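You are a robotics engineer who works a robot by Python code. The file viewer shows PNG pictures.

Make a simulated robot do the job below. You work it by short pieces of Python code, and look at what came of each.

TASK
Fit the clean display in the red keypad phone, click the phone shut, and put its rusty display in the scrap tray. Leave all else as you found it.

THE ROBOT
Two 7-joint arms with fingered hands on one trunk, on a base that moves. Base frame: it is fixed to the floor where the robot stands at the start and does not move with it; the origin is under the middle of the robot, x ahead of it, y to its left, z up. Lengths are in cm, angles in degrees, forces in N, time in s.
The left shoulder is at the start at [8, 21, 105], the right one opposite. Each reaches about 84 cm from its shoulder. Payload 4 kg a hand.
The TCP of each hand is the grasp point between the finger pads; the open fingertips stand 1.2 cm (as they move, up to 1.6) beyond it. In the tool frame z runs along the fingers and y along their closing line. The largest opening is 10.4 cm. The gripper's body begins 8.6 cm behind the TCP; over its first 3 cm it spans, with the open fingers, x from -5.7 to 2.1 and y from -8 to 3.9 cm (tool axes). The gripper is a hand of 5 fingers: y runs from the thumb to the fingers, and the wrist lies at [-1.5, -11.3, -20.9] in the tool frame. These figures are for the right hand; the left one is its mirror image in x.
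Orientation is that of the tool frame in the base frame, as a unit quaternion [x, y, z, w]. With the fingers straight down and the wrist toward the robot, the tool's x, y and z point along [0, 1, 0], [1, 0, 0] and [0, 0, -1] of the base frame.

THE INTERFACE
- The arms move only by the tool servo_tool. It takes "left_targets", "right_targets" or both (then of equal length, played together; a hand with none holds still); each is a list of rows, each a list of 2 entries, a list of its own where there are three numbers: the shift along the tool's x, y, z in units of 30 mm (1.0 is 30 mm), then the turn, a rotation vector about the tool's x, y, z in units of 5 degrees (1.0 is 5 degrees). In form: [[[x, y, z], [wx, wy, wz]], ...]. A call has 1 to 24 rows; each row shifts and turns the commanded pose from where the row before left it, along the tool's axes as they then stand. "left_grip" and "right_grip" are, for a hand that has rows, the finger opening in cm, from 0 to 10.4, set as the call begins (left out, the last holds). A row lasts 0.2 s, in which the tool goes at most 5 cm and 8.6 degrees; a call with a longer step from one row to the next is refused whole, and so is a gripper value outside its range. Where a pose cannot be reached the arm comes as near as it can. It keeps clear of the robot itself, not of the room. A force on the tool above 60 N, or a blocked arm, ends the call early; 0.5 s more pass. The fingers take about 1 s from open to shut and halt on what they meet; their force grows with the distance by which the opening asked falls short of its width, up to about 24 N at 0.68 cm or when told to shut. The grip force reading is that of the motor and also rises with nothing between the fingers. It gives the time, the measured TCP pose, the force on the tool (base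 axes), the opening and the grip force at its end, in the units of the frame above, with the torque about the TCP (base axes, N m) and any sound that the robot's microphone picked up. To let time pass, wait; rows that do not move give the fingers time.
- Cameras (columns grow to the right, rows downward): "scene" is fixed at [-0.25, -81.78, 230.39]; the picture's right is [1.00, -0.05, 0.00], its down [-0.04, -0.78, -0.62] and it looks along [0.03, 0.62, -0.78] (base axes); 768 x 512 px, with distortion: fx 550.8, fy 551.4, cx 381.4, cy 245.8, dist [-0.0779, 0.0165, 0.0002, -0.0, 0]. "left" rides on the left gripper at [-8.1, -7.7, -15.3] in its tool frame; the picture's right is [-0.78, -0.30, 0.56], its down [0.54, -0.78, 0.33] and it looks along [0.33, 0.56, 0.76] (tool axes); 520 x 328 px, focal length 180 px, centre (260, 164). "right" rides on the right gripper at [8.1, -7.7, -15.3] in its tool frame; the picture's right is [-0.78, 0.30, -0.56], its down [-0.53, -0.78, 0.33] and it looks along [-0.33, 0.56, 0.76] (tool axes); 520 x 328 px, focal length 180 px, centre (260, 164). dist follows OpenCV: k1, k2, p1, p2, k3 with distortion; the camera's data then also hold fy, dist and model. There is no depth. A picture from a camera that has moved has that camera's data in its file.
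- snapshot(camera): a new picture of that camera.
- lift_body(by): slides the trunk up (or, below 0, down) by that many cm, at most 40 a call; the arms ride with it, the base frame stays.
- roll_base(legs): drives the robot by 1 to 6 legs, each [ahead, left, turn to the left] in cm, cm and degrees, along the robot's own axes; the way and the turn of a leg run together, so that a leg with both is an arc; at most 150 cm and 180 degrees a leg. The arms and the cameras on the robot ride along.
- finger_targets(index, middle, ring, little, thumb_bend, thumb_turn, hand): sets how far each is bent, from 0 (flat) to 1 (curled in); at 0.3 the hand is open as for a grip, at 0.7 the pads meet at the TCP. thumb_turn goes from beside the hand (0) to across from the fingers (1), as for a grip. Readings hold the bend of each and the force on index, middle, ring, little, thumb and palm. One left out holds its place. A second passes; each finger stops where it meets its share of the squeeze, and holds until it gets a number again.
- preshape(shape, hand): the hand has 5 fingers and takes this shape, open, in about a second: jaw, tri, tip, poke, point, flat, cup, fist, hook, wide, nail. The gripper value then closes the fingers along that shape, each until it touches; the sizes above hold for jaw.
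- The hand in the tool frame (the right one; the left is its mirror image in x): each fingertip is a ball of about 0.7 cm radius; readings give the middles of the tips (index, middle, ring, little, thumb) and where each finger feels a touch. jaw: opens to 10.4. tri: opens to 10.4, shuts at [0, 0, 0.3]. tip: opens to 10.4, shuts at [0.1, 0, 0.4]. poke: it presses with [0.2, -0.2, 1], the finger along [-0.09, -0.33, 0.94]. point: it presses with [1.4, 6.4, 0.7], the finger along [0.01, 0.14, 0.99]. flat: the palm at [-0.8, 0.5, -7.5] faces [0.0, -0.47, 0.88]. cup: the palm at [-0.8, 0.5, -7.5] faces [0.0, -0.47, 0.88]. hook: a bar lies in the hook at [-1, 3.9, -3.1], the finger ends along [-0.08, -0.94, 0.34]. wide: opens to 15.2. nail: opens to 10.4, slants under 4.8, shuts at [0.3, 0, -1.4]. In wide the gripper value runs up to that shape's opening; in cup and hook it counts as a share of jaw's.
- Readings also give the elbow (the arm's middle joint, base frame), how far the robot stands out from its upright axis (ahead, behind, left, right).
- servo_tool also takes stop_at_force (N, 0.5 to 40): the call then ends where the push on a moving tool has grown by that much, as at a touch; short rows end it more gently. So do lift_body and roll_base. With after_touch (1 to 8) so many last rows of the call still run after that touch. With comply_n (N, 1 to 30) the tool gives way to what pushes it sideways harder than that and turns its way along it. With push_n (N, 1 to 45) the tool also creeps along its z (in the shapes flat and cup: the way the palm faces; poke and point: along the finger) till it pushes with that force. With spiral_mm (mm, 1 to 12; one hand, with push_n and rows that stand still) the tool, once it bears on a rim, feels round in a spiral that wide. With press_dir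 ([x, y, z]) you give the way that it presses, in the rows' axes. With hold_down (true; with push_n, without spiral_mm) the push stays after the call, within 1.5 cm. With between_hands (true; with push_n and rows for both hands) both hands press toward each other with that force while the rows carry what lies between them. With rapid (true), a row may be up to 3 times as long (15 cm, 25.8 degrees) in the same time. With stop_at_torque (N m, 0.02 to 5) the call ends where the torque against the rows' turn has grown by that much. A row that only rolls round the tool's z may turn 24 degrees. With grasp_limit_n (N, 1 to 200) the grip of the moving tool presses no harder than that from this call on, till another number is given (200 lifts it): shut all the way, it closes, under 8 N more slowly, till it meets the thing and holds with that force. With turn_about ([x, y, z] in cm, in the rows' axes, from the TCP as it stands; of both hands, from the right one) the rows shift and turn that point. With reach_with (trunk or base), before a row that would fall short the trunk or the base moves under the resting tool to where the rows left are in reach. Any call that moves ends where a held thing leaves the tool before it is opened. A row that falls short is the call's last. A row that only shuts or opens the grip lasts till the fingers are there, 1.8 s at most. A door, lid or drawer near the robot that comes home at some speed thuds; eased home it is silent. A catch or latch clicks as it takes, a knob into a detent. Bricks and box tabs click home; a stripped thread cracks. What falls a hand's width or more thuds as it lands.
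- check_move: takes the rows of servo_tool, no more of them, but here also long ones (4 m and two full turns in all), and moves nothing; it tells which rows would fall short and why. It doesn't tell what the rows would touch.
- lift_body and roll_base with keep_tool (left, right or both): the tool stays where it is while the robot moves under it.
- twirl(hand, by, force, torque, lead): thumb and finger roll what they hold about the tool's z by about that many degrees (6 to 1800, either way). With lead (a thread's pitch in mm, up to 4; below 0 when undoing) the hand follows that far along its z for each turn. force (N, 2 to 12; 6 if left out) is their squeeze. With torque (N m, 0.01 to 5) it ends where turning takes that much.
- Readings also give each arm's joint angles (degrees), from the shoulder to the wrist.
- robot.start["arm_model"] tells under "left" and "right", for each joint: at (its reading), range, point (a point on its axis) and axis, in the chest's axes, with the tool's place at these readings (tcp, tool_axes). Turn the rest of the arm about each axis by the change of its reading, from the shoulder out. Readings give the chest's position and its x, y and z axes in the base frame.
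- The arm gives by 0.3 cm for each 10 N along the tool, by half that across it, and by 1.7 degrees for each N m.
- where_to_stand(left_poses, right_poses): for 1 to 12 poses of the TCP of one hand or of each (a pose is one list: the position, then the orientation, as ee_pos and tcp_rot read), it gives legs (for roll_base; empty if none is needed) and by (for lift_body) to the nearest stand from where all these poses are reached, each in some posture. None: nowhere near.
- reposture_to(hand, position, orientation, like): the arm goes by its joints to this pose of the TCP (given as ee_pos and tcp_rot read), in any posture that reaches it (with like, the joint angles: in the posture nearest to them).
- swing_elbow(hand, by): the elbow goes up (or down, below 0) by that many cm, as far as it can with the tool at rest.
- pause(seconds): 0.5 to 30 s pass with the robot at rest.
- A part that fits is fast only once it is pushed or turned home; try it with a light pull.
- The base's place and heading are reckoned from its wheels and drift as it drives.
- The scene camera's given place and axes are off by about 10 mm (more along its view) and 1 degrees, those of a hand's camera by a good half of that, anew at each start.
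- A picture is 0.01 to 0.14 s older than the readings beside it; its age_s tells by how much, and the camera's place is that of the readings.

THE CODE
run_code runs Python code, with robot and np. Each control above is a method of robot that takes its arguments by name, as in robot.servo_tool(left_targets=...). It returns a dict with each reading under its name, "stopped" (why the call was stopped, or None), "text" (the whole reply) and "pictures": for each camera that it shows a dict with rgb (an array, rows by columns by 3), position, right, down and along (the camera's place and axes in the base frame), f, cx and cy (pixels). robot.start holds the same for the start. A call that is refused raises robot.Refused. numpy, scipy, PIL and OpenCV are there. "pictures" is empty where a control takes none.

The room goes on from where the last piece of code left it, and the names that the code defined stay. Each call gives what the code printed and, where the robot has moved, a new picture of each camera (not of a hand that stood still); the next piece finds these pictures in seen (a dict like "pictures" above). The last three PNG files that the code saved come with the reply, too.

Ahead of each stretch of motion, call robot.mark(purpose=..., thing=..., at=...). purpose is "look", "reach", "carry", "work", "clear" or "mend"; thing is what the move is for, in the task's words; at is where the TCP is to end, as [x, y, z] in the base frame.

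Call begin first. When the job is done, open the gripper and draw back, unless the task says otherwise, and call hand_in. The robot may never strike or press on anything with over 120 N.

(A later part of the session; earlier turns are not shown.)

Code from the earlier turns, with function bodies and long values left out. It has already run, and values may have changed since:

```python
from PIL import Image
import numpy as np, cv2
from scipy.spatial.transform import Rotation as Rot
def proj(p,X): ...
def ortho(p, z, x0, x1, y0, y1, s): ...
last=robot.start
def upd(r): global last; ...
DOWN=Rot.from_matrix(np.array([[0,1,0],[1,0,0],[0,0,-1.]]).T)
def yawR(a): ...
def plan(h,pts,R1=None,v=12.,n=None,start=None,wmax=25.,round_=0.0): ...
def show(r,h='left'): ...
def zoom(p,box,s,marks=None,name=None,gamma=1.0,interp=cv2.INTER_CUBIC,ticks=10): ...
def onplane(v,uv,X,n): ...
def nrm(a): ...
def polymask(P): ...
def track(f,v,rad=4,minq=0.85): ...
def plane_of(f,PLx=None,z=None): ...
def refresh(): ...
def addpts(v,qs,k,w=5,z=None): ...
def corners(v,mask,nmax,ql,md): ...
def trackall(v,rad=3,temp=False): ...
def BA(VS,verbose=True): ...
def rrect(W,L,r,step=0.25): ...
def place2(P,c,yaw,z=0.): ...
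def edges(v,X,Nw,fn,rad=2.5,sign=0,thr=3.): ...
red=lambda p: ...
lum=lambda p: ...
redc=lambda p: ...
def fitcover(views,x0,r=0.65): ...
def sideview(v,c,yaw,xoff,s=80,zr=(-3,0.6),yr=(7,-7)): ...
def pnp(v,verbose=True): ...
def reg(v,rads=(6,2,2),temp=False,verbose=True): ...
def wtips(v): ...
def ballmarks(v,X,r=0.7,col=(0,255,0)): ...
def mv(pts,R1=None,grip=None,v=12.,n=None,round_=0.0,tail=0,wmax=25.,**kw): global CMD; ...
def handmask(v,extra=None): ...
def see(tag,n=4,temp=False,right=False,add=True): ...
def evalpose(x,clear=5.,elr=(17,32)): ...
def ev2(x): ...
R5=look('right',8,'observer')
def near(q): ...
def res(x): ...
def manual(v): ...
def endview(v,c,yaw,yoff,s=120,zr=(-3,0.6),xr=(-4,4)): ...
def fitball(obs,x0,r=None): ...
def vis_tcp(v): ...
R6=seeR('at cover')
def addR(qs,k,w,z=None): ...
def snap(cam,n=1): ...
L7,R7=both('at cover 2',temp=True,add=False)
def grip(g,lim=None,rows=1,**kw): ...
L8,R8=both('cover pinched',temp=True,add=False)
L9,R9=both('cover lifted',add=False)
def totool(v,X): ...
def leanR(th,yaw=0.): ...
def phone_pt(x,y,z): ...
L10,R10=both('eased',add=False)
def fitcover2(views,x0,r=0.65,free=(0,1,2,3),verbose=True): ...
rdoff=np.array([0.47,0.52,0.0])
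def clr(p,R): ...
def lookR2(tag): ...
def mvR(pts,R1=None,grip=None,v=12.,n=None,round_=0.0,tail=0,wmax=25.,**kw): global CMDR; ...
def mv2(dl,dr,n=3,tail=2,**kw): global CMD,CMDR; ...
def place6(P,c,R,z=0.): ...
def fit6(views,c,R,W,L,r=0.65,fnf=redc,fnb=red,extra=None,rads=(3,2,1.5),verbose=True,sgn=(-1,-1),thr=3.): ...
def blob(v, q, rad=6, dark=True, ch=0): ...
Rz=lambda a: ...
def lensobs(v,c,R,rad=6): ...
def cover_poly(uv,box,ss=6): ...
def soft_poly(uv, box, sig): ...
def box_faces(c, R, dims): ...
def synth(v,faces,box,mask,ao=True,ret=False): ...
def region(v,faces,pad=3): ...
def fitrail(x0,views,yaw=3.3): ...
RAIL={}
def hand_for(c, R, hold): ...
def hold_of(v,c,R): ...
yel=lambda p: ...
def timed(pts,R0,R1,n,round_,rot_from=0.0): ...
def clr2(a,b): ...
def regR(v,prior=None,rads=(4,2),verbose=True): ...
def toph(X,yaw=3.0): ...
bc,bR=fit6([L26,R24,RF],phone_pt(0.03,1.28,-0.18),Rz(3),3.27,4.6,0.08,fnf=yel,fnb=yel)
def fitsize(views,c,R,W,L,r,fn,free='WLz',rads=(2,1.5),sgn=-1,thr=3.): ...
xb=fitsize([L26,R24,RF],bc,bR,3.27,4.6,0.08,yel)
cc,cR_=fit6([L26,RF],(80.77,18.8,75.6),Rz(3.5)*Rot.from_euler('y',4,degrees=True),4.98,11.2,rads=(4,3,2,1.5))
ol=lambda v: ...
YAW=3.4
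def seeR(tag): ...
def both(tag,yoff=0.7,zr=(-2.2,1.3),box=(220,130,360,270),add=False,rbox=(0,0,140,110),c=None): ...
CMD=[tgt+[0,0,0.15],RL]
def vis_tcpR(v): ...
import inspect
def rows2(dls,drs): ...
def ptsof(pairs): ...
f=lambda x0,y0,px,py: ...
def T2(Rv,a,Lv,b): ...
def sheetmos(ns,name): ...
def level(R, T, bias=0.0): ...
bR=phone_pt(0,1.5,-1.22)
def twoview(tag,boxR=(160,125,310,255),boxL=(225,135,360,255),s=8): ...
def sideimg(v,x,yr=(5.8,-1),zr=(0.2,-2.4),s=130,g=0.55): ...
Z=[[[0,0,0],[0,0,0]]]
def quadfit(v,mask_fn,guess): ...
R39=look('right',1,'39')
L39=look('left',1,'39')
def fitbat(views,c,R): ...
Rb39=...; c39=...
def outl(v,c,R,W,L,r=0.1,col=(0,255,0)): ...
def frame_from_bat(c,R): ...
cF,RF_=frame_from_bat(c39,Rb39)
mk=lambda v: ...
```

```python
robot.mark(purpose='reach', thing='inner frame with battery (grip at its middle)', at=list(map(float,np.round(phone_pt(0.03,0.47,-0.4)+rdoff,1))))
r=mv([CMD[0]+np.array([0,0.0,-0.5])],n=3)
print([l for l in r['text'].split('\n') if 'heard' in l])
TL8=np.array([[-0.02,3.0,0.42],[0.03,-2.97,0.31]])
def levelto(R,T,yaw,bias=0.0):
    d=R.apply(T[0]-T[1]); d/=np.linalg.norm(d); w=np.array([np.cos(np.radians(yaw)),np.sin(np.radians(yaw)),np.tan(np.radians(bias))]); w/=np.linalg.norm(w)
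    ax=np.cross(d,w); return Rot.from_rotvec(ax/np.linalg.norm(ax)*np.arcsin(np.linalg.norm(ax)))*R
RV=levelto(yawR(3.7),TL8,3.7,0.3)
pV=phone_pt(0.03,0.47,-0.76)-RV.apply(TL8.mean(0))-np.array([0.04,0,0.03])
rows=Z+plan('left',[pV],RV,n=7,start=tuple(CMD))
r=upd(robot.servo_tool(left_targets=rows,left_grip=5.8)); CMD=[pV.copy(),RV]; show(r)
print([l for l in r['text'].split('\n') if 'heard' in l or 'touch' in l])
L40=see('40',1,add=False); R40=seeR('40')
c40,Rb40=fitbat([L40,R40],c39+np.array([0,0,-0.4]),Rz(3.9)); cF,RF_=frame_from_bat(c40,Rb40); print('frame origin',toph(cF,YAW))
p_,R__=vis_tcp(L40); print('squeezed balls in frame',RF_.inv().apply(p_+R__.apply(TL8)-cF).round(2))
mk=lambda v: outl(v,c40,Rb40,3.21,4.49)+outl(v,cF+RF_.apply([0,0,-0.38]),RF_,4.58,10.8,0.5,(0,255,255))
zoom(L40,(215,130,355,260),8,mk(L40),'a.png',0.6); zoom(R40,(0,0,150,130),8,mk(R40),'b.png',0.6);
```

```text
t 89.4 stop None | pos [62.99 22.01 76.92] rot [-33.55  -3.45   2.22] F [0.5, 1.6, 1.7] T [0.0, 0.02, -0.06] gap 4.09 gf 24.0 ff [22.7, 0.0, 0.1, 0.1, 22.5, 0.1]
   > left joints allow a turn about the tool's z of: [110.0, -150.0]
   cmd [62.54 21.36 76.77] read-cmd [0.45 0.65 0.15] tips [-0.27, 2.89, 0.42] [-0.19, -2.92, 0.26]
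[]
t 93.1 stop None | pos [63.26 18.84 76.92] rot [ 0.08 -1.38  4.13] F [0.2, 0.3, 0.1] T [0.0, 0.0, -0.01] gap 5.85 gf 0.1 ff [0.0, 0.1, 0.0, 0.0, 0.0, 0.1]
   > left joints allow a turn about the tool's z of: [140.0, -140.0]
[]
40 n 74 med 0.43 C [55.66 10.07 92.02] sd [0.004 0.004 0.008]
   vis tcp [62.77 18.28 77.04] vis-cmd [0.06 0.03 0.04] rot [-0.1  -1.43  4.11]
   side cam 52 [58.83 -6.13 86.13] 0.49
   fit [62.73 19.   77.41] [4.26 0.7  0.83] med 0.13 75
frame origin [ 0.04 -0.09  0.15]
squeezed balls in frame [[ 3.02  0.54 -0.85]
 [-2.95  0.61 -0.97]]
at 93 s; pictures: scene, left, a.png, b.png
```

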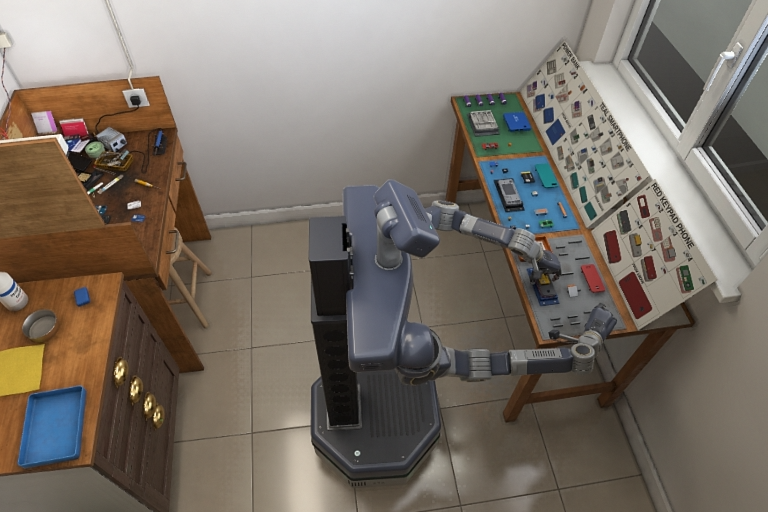

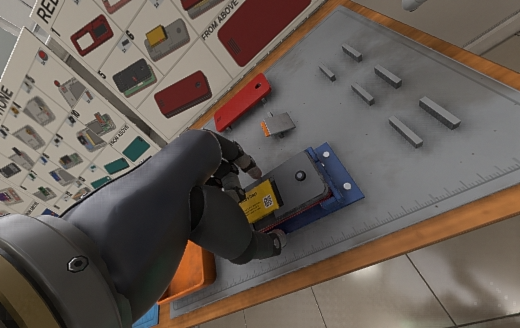

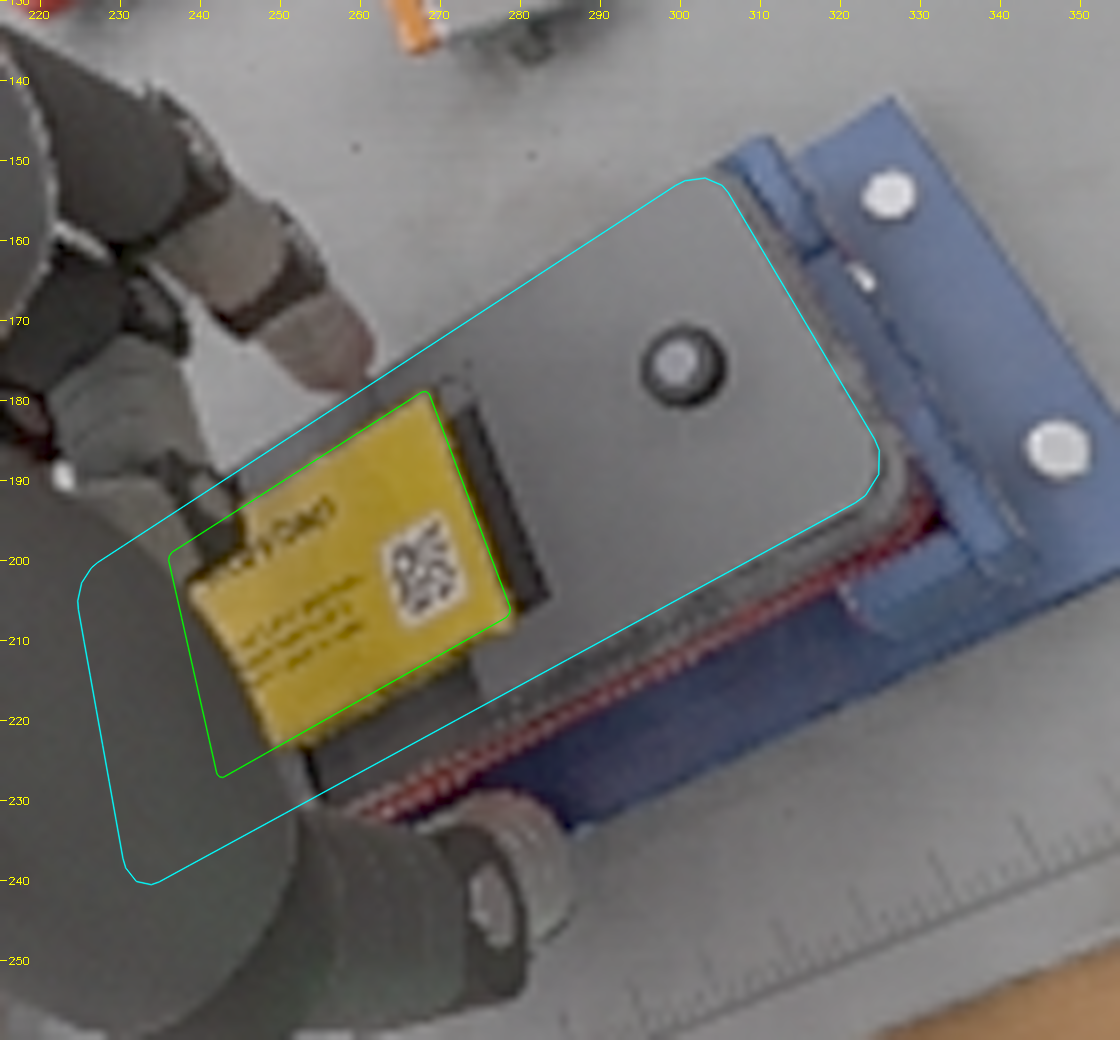

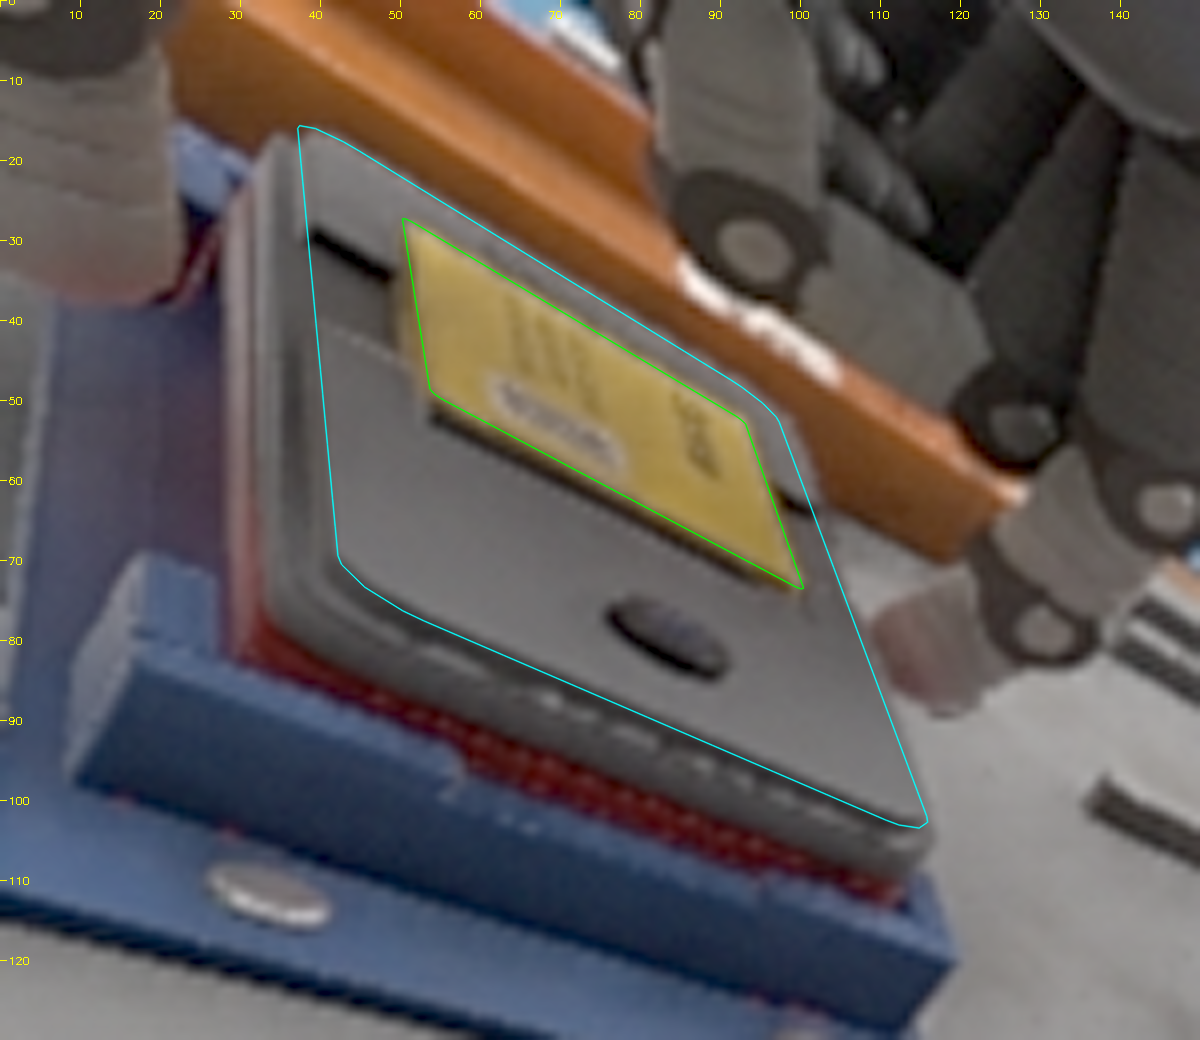

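```python
robot.mark(purpose='carry', thing='inner frame with battery', at=list(map(float,np.round(CMD[0]+rdoff+np.array([0,0.1,1.3]),1))))
r=mv([CMD[0]+np.array([-0.02,0.11,0.12])],n=1)
r=grip(0,8)
r=mv([CMD[0]+np.array([0,0,1.1])],n=4)
print([l for l in r['text'].split('\n') if 'heard' in l or 'touch' in l])
L41=see('41',1,add=False); R41=seeR('41')
c41,Rb41=fitbat([L41,R41],c40+np.array([0,0,1.1]),Rb40); cF,RF_=frame_from_bat(c41,Rb41); print('frame origin',toph(cF,YAW))
p_,R__=vis_tcp(L41); print('balls in frame',RF_.inv().apply(p_+R__.apply(np.array(last['left_fingertips'])[[0,4]])-cF).round(2))
mk=lambda v: outl(v,c41,Rb41,3.21,4.49)+outl(v,cF+RF_.apply([0,0,-0.38]),RF_,4.58,10.8,0.5,(0,255,255))
zoom(L41,(215,130,355,260),8,mk(L41),'a.png',0.6); zoom(R41,(0,0,150,130),8,mk(R41),'b.png',0.6);
```

```text
t 93.8 stop None | pos [63.17 18.85 77.17] rot [-0.08 -1.54  4.13] F [0.1, -0.6, 0.6] T [-0.03, 0.02, 0.01] gap 5.85 gf 0.2 ff [0.1, 0.0, 0.1, 0.0, 0.0, 0.1]
   > left joints allow a turn about the tool's z of: [140.0, -140.0]
   cmd [62.69 18.36 77.12] read-cmd [0.48 0.49 0.05] tips [0.02, 3.65, 0.44] [-0.07, -3.65, 0.36]
t 94.9 stop None | pos [63.21 18.88 77.17] rot [-0.08 -1.54  4.13] F [2.6, 0.7, 0.2] T [0.0, 0.0, -0.01] gap 4.61 gf 7.8 ff [5.6, 0.1, 0.1, 0.0, 4.2, 0.0]
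   > left joints allow a turn about the tool's z of: [140.0, -140.0]
   tips [-0.02, 3.08, 0.4] [0.05, -3.1, 0.29]
t 96.2 stop None | pos [63.19 18.97 78.31] rot [-0.08 -1.54  4.13] F [0.5, -0.6, -0.1] T [-0.03, -0.02, 0.01] gap 4.45 gf 7.9 ff [7.2, 0.0, 0.1, 0.0, 7.3, 0.0]
   > left joints allow a turn about the tool's z of: [150.0, -140.0]
   cmd [62.69 18.36 78.22] read-cmd [0.5  0.61 0.09] tips [0.04, 2.95, 0.41] [0.05, -3.1, 0.29]
['left_touch: [[0.05, 2.36, 0.41], -, -, -, [0.05, -2.53, 0.29]]']
41 n 76 med 0.43 C [55.6  10.23 93.21] sd [0.004 0.005 0.008]
   vis tcp [62.72 18.41 78.21] vis-cmd [ 0.03  0.05 -0.01] rot [-0.2  -1.43  4.07]
   side cam 52 [58.83 -6.12 86.12] 0.41
   fit [62.51 19.12 78.43] [ 4.72  1.65 -0.13] med 0.16 82
frame origin [-0.17  0.04  1.15]
balls in frame [[ 3.13  0.56 -0.73]
 [-2.92  0.64 -0.75]]
at 96 s; pictures: scene, left, a.png, b.png
```

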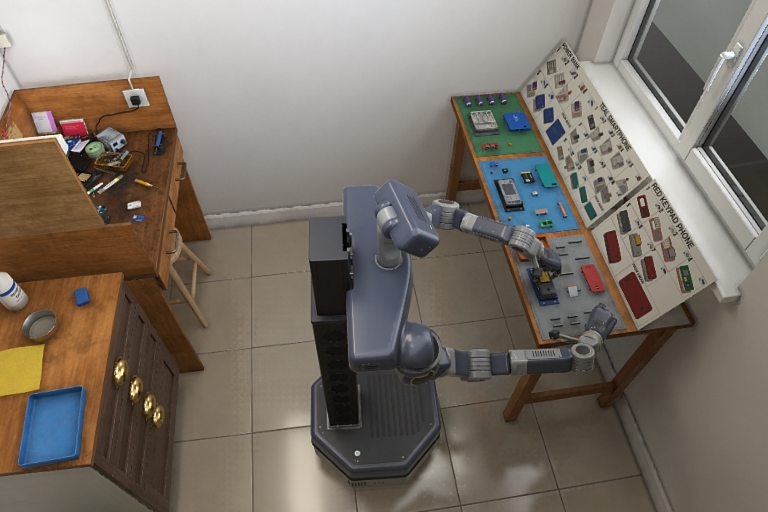

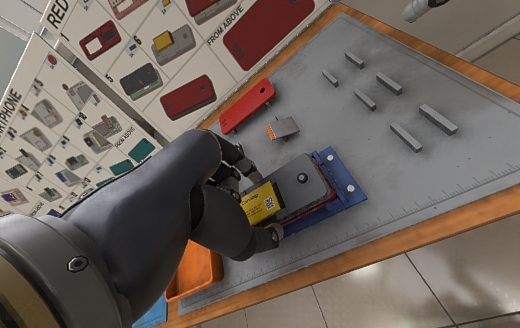

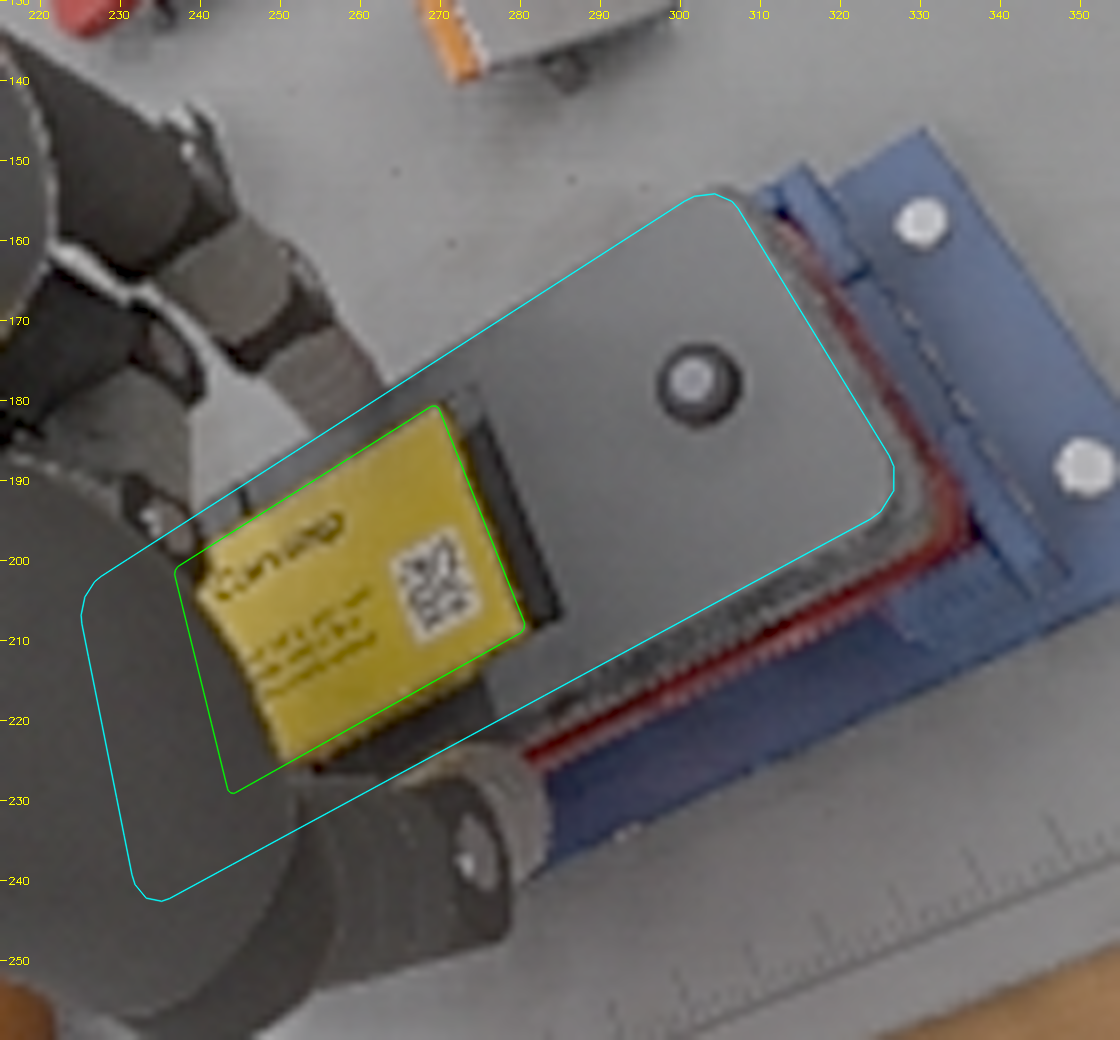

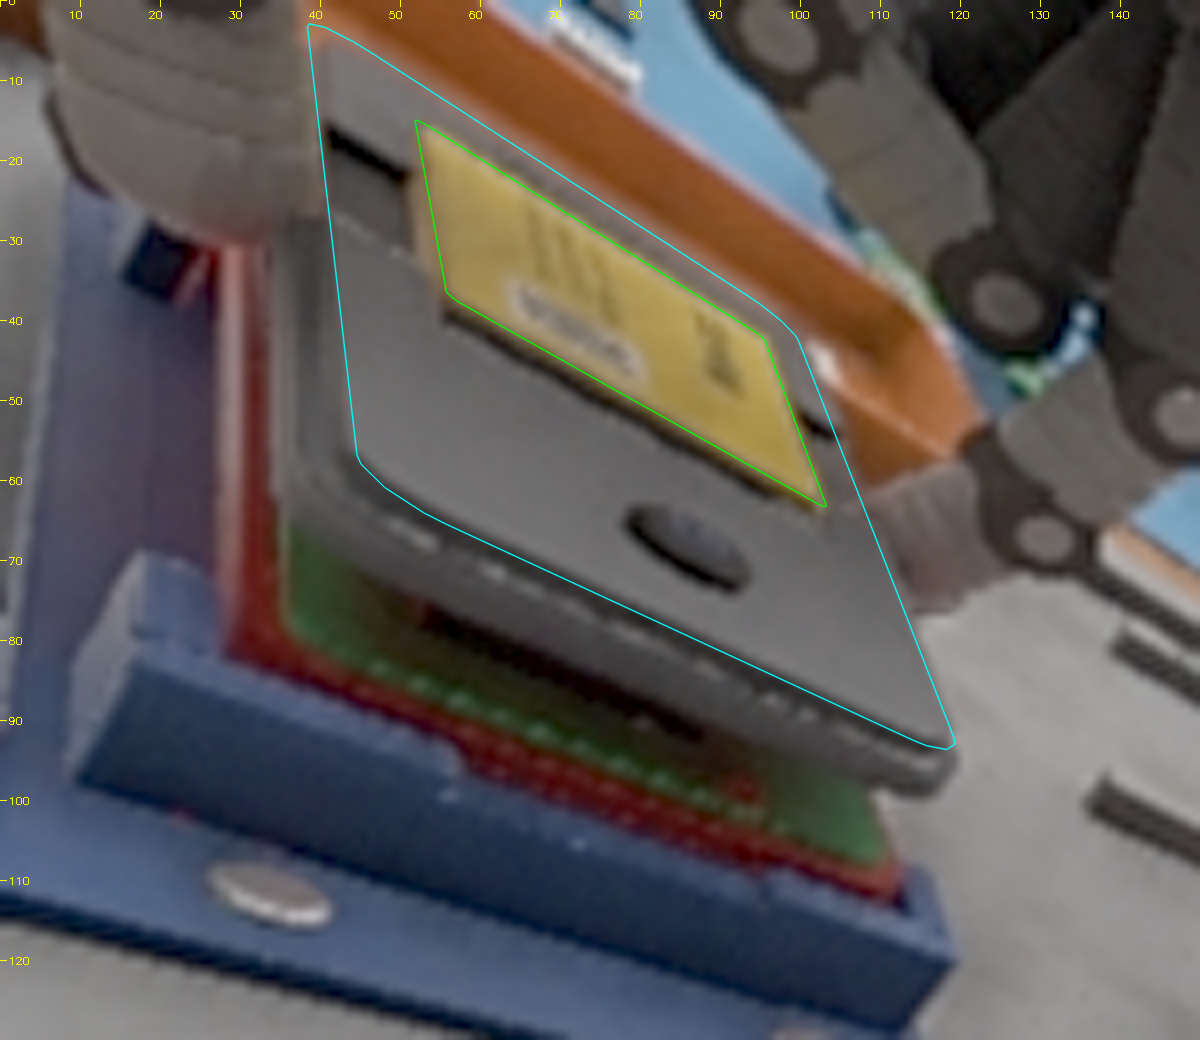

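```python
H_fr=hold_of(L41,cF,RF_)
cA=np.array([80.0,31.84,76.1]); 
pA,RA=hand_for(cA,Rz(3.7)*Rot.from_euler('x',0.5,degrees=True),H_fr); pA=pA-np.array([0.03,0.04,0])
print(pA,(RA*DOWN.inv()).as_rotvec(degrees=True))
hovA=pA+np.array([0,0,0.9])
pts_=[CMD[0]+np.array([0.8,0.3,1.5]),np.array([hovA[0]-1.5,hovA[1]-1.1,79.4]),hovA]
rows=plan('left',pts_,RA,n=12,start=tuple(CMD),round_=2.5)
ck=robot.check_move(left_targets=rows+[[list(RA.inv().apply([0,0,-0.9])/3),[0,0,0]]])['text']; print(ck)
if ck.startswith('every row'):
    robot.mark(purpose='carry', thing='inner frame with battery', at=list(map(float,np.round(pA+rdoff,1))))
    r=upd(robot.servo_tool(left_targets=rows,left_grip=0,grasp_limit_n=13)); CMD=[hovA.copy(),RA]; show(r)
    print([l for l in r['text'].split('\n') if 'heard' in l or 'touch' in l])
    L42=see('42',1,add=False); R42=seeR('42')
    zoom(L42,(205,120,365,270),7,None,'a.png',0.6); zoom(R42,(90,20,240,150),8,None,'b.png',0.6)
```

```text
[80.10560945 32.38209319 75.71538159] [-1.3697651  -1.34511307  3.06284423]
every row is in reach
left fingertips at the last pose, as now bent (base frame): [[83.5, 33.1, 75.4], [80.1, 33.9, 81.5], [79.8, 35.5, 82.2], [79.7, 36.7, 82.7], [77.5, 32.8, 75.4]]
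t 99.0 stop None | pos [80.63 32.88 76.53] rot [-1.38 -1.38  3.16] F [0.4, 0.5, 0.4] T [-0.01, -0.02, 0.03] gap 4.4 gf 12.8 ff [12.4, 0.1, 0.0, 0.0, 12.4, 0.0]
   > left joints allow a turn about the tool's z of: [20.0, -50.0]
['left_touch: [[0.02, 2.53, 0.36], -, -, -, [0.0, -2.49, 0.26]]']
42 n 14 med 0.58 C [73.11 24.43 91.75] sd [0.026 0.049 0.053]
   vis tcp [80.35 32.16 76.58] vis-cmd [ 0.25 -0.22 -0.03] rot [-1.42 -1.35  3.08]
   side cam 50 [58.84 -6.1  86.12] 0.37
at 99 s; pictures: scene, left, a.png, b.png
```

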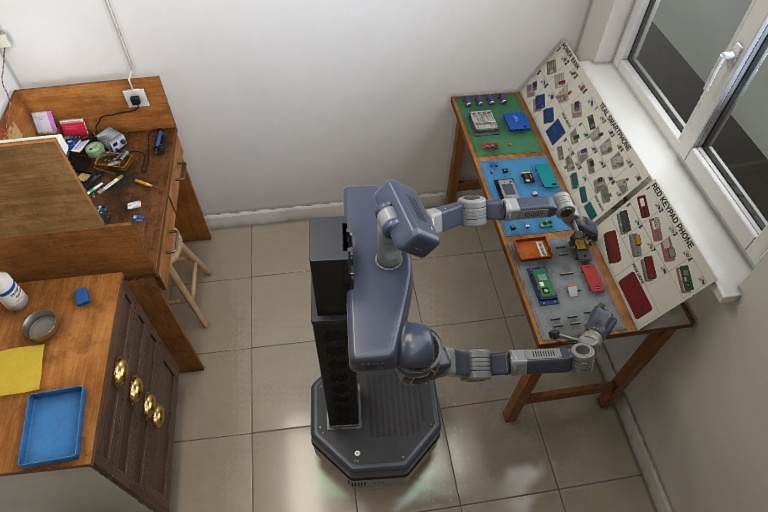

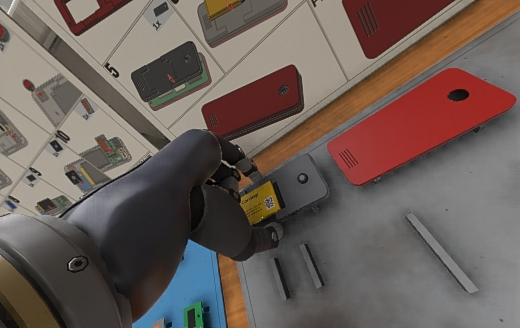

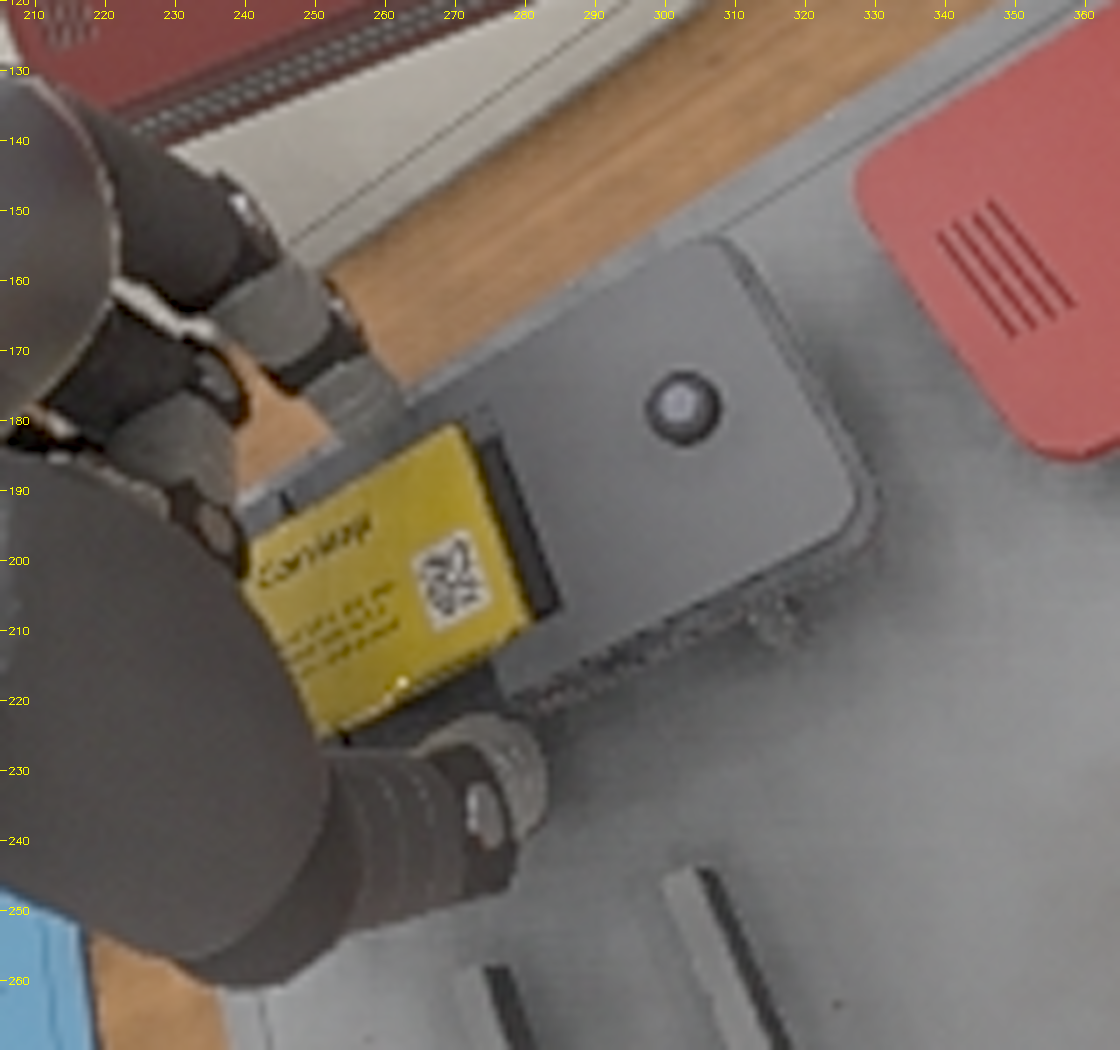

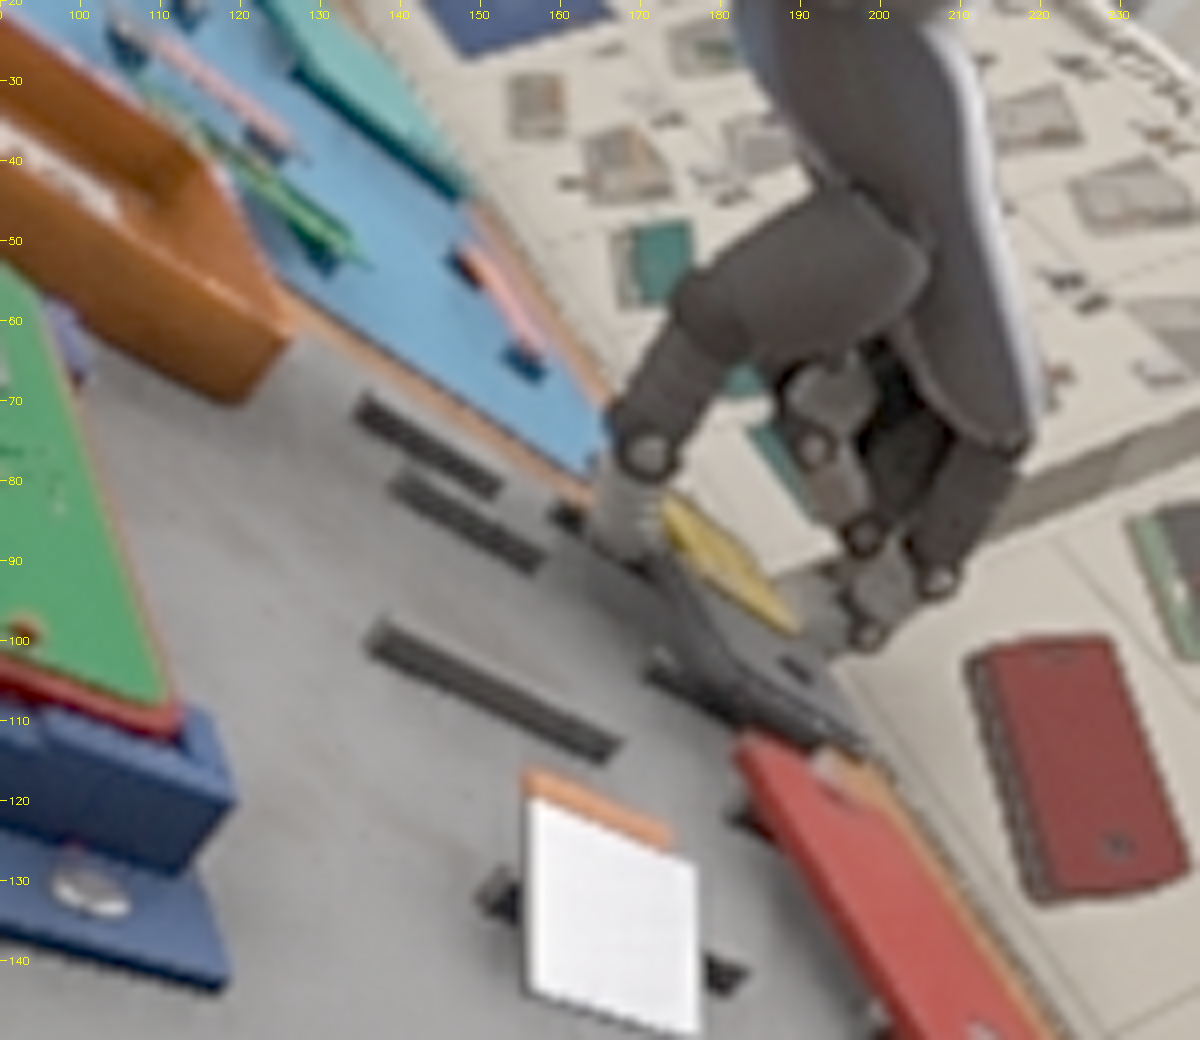

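```python
p_,R__=vis_tcp(L42); cF0=p_+R__.apply(H_fr[0]); RF0=R__*H_fr[1]
c42,Rb42=fitbat([L42,R42],cF0+RF0.apply([0.02,1.3,-0.19]),RF0); cF,RF_=frame_from_bat(c42,Rb42); print('pred',cF0.round(2),RF0.as_euler('ZXY',degrees=True).round(1),'fit',cF.round(2))
print('balls in frame',RF_.inv().apply(p_+R__.apply(np.array(last['left_fingertips'])[[0,4]])-cF).round(2))
zoom(R42,(0,0,135,135),8,None,'a.png',0.7)
im=ortho(R42,76.45,58,68,10.5,25,70); Image.fromarray(im).save('b.png')
zoom(L42,(0,0,520,328),2,None,'c.png',0.7,ticks=50);
```

```text
fit [80.21 32.86 76.74] [ 0.48 -0.64 -2.66] med 0.16 83
pred [80.22 31.58 76.97] [ 3.7  0.5 -0. ] fit [80.19 31.56 76.94]
balls in frame [[ 3.09  0.77 -0.84]
 [-2.85  0.46 -0.64]]
at 99 s; pictures: a.png, b.png, c.png
```

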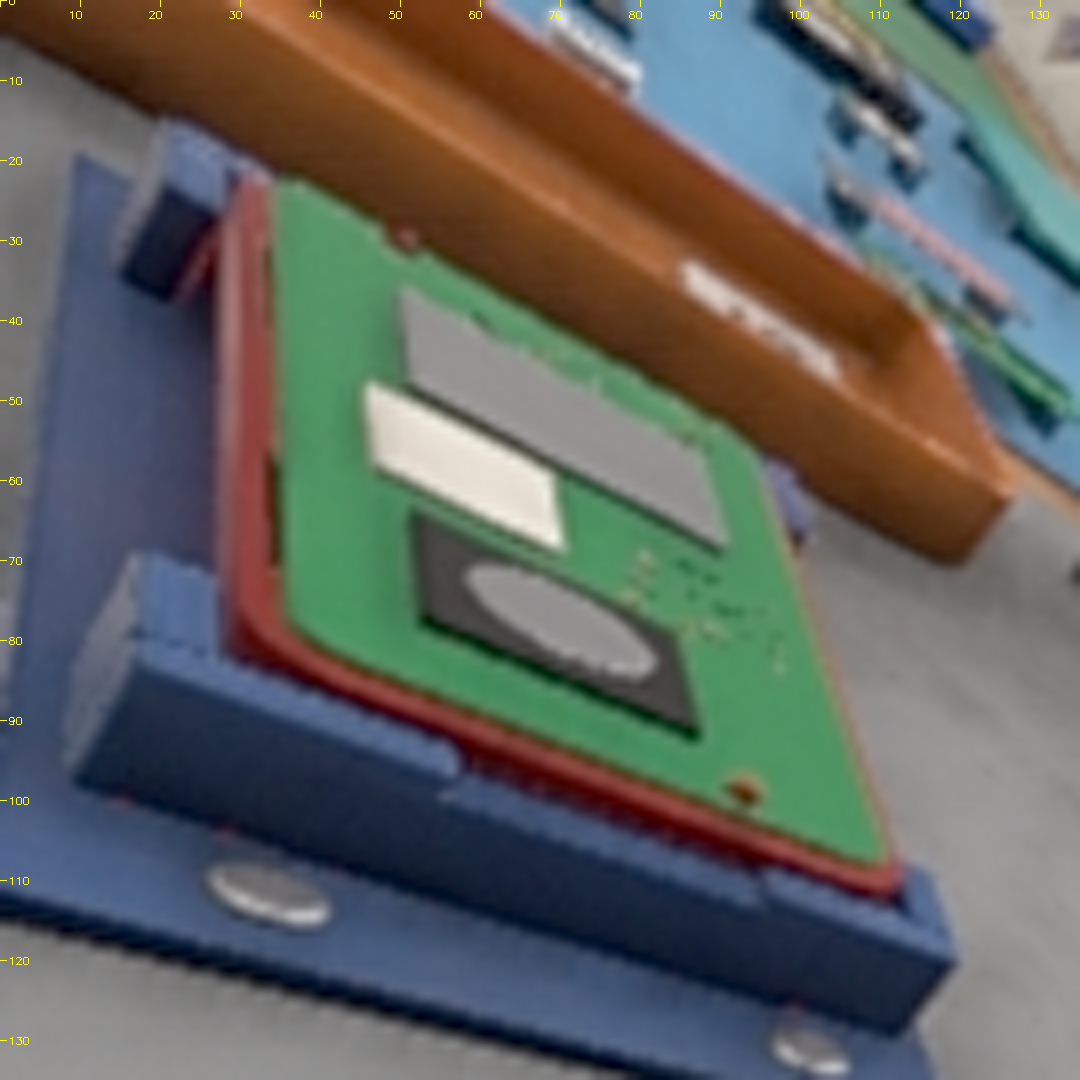

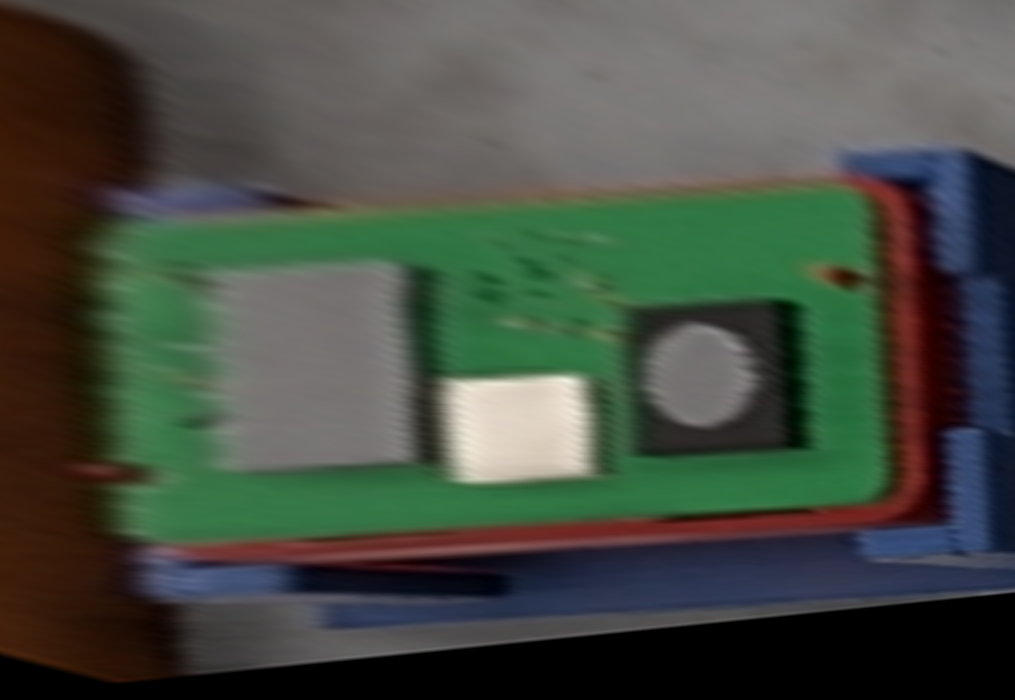

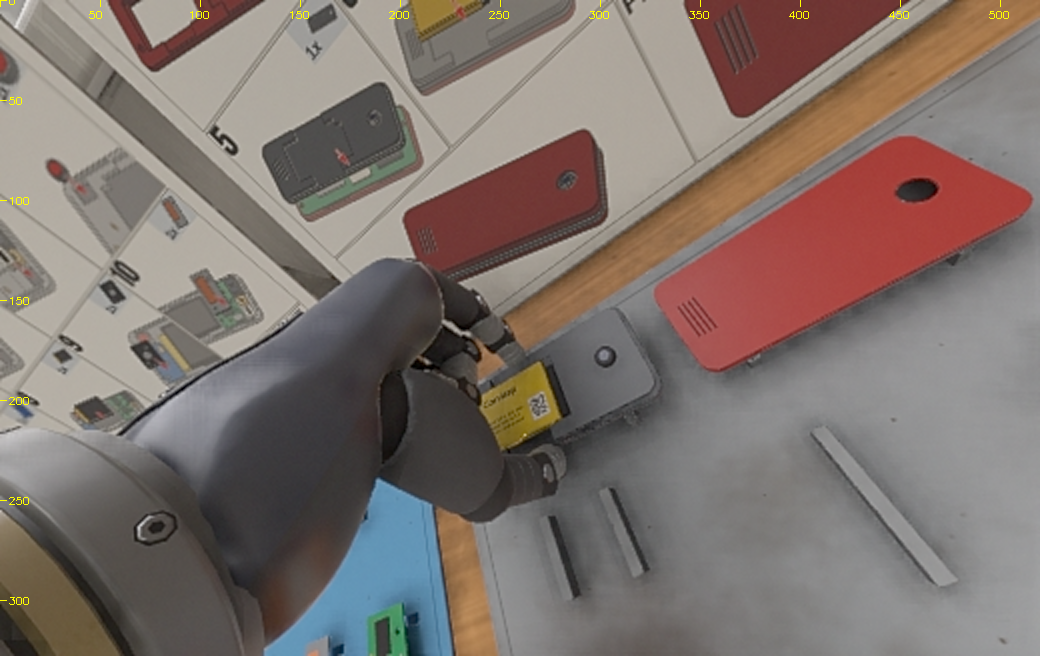

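```python
def railout(v,k,col=(255,255,0)):
    x,y,z,l,w=RAIL[k]; return outl(v,np.array([x,y,z]),Rz(3.6),l,w,0.02,col)
cF,RF_=cF0,RF0
mk=lambda v: sum([railout(v,k) for k in ['A1','A2','D1','D2','C1','B1']],[])+outl(v,cF+RF_.apply([0,0,-0.38]),RF_,4.58,10.8,0.5,(0,255,255))+outl(v,np.array([80.79776431,18.77215992,75.75]),Rz(3.5),4.98,11.2,0.65,(0,255,0))
zoom(L42,(230,120,420,310),6,mk(L42),'a.png',0.6); zoom(R42,(125,55,225,135),11,mk(R42),'b.png',0.6);
```

```text
at 99 s; pictures: a.png, b.png
```

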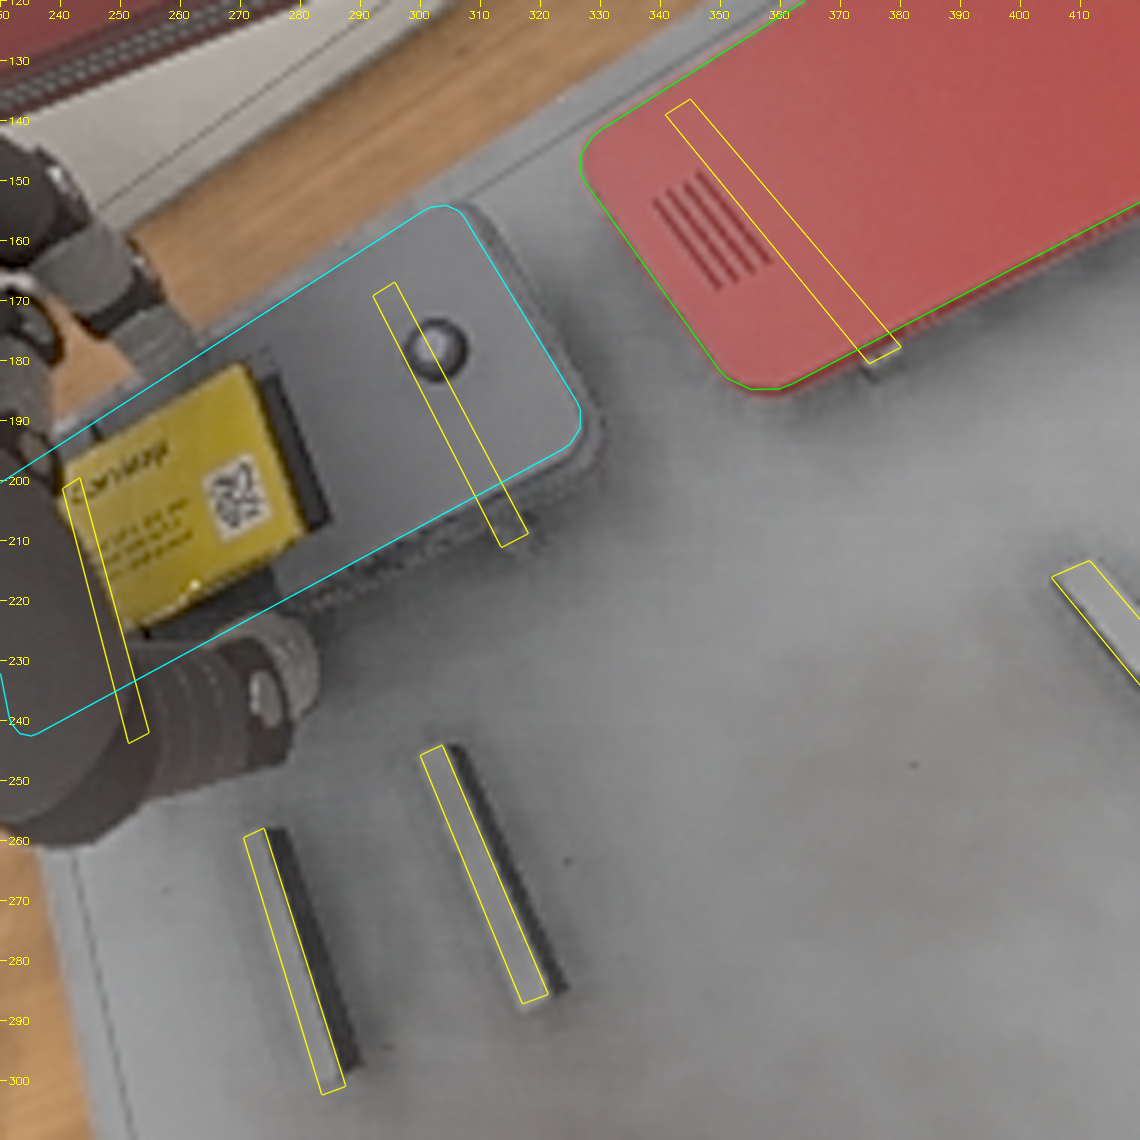

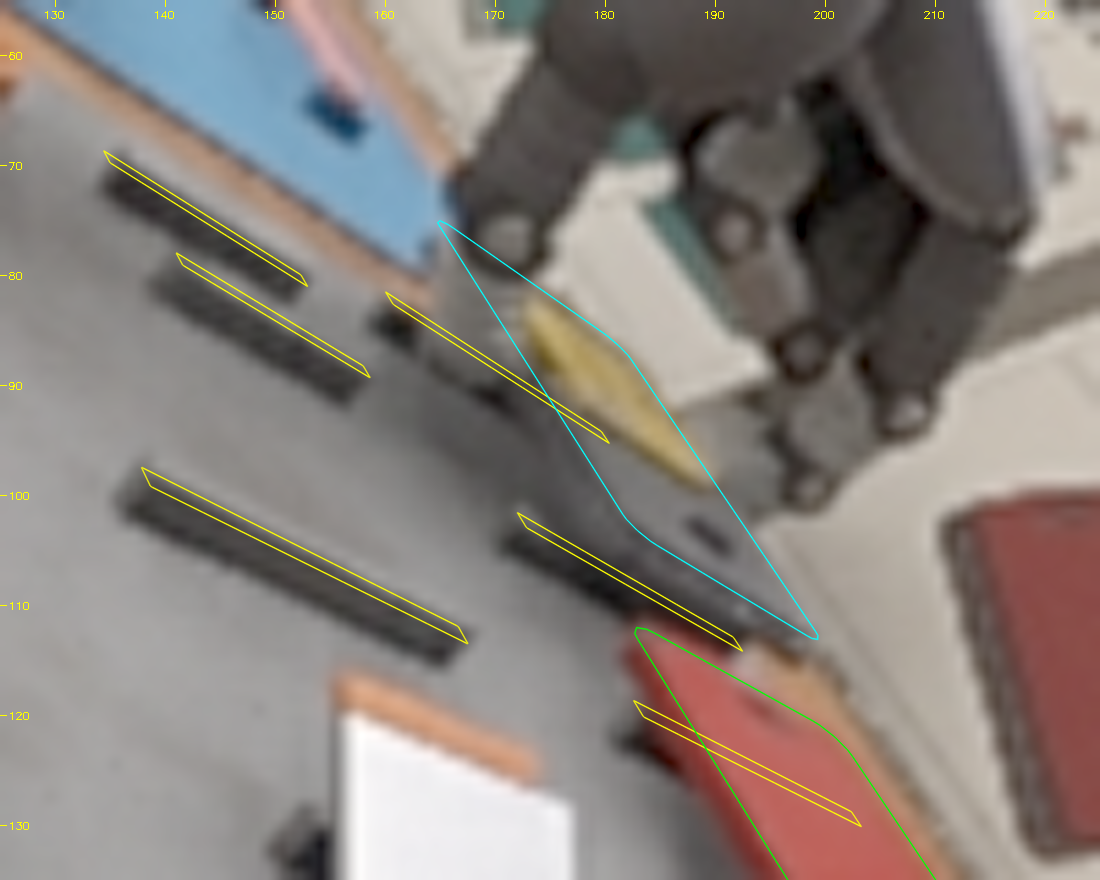

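```python
r=mv([CMD[0]+np.array([-0.18,0.22,-0.6]),CMD[0]+np.array([-0.18,0.22,-0.95])],n=4,stop_at_force=2.5)
print([l for l in r['text'].split('\n') if 'heard' in l or 'touch' in l])
L43=see('43',1,add=False); R43=seeR('43')
zoom(L43,(205,120,365,270),7,None,'a.png',0.6); zoom(R43,(125,55,225,135),10,None,'b.png',0.6)
ims=[zoom(v,(0,0,150,110),5,None,None,0.6) for v in [R5,R6,R7,R8,R9,R10]]
Image.fromarray(np.vstack([np.hstack(ims[i:i+2]) for i in (0,2,4)])).save('c.png')
```

```text
t 100.6 stop stopped in row 4 (left hand): the force on the tool changed by as much as was asked; the commanded pose now lies on the row's line, as far along as the tool got | pos [80.4  33.25 75.95] rot [-1.22 -1.38  3.16] F [-0.1, 0.7, 0.4] T [0.03, 0.05, -0.03] gap 4.4 gf 13.3 ff [12.9, 0.1, 0.1, 0.0, 13.2, 0.0]
   > left joints allow a turn about the tool's z of: [20.0, -50.0]
   > stopped in row 4 (left hand): the force on the tool changed by as much as was asked; the commanded pose now lies on the row's line, as far along as the tool got
   cmd [79.93 32.6  75.67] read-cmd [0.47 0.65 0.28] tips [0.04, 2.95, 0.41] [0.0, -3.0, 0.35]
['left_touch: [[0.02, 2.56, 0.4], -, -, -, [0.01, -2.54, 0.28]]']
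43 n 11 med 0.4 C [72.85 24.68 90.99] sd [0.046 0.067 0.096]
   vis tcp [80.17 32.4  75.85] vis-cmd [ 0.25 -0.21  0.18] rot [-1.44 -1.57  2.98]
   side cam 50 [58.83 -6.1  86.13] 0.39
at 101 s; pictures: scene, left, a.png, b.png, c.png
```

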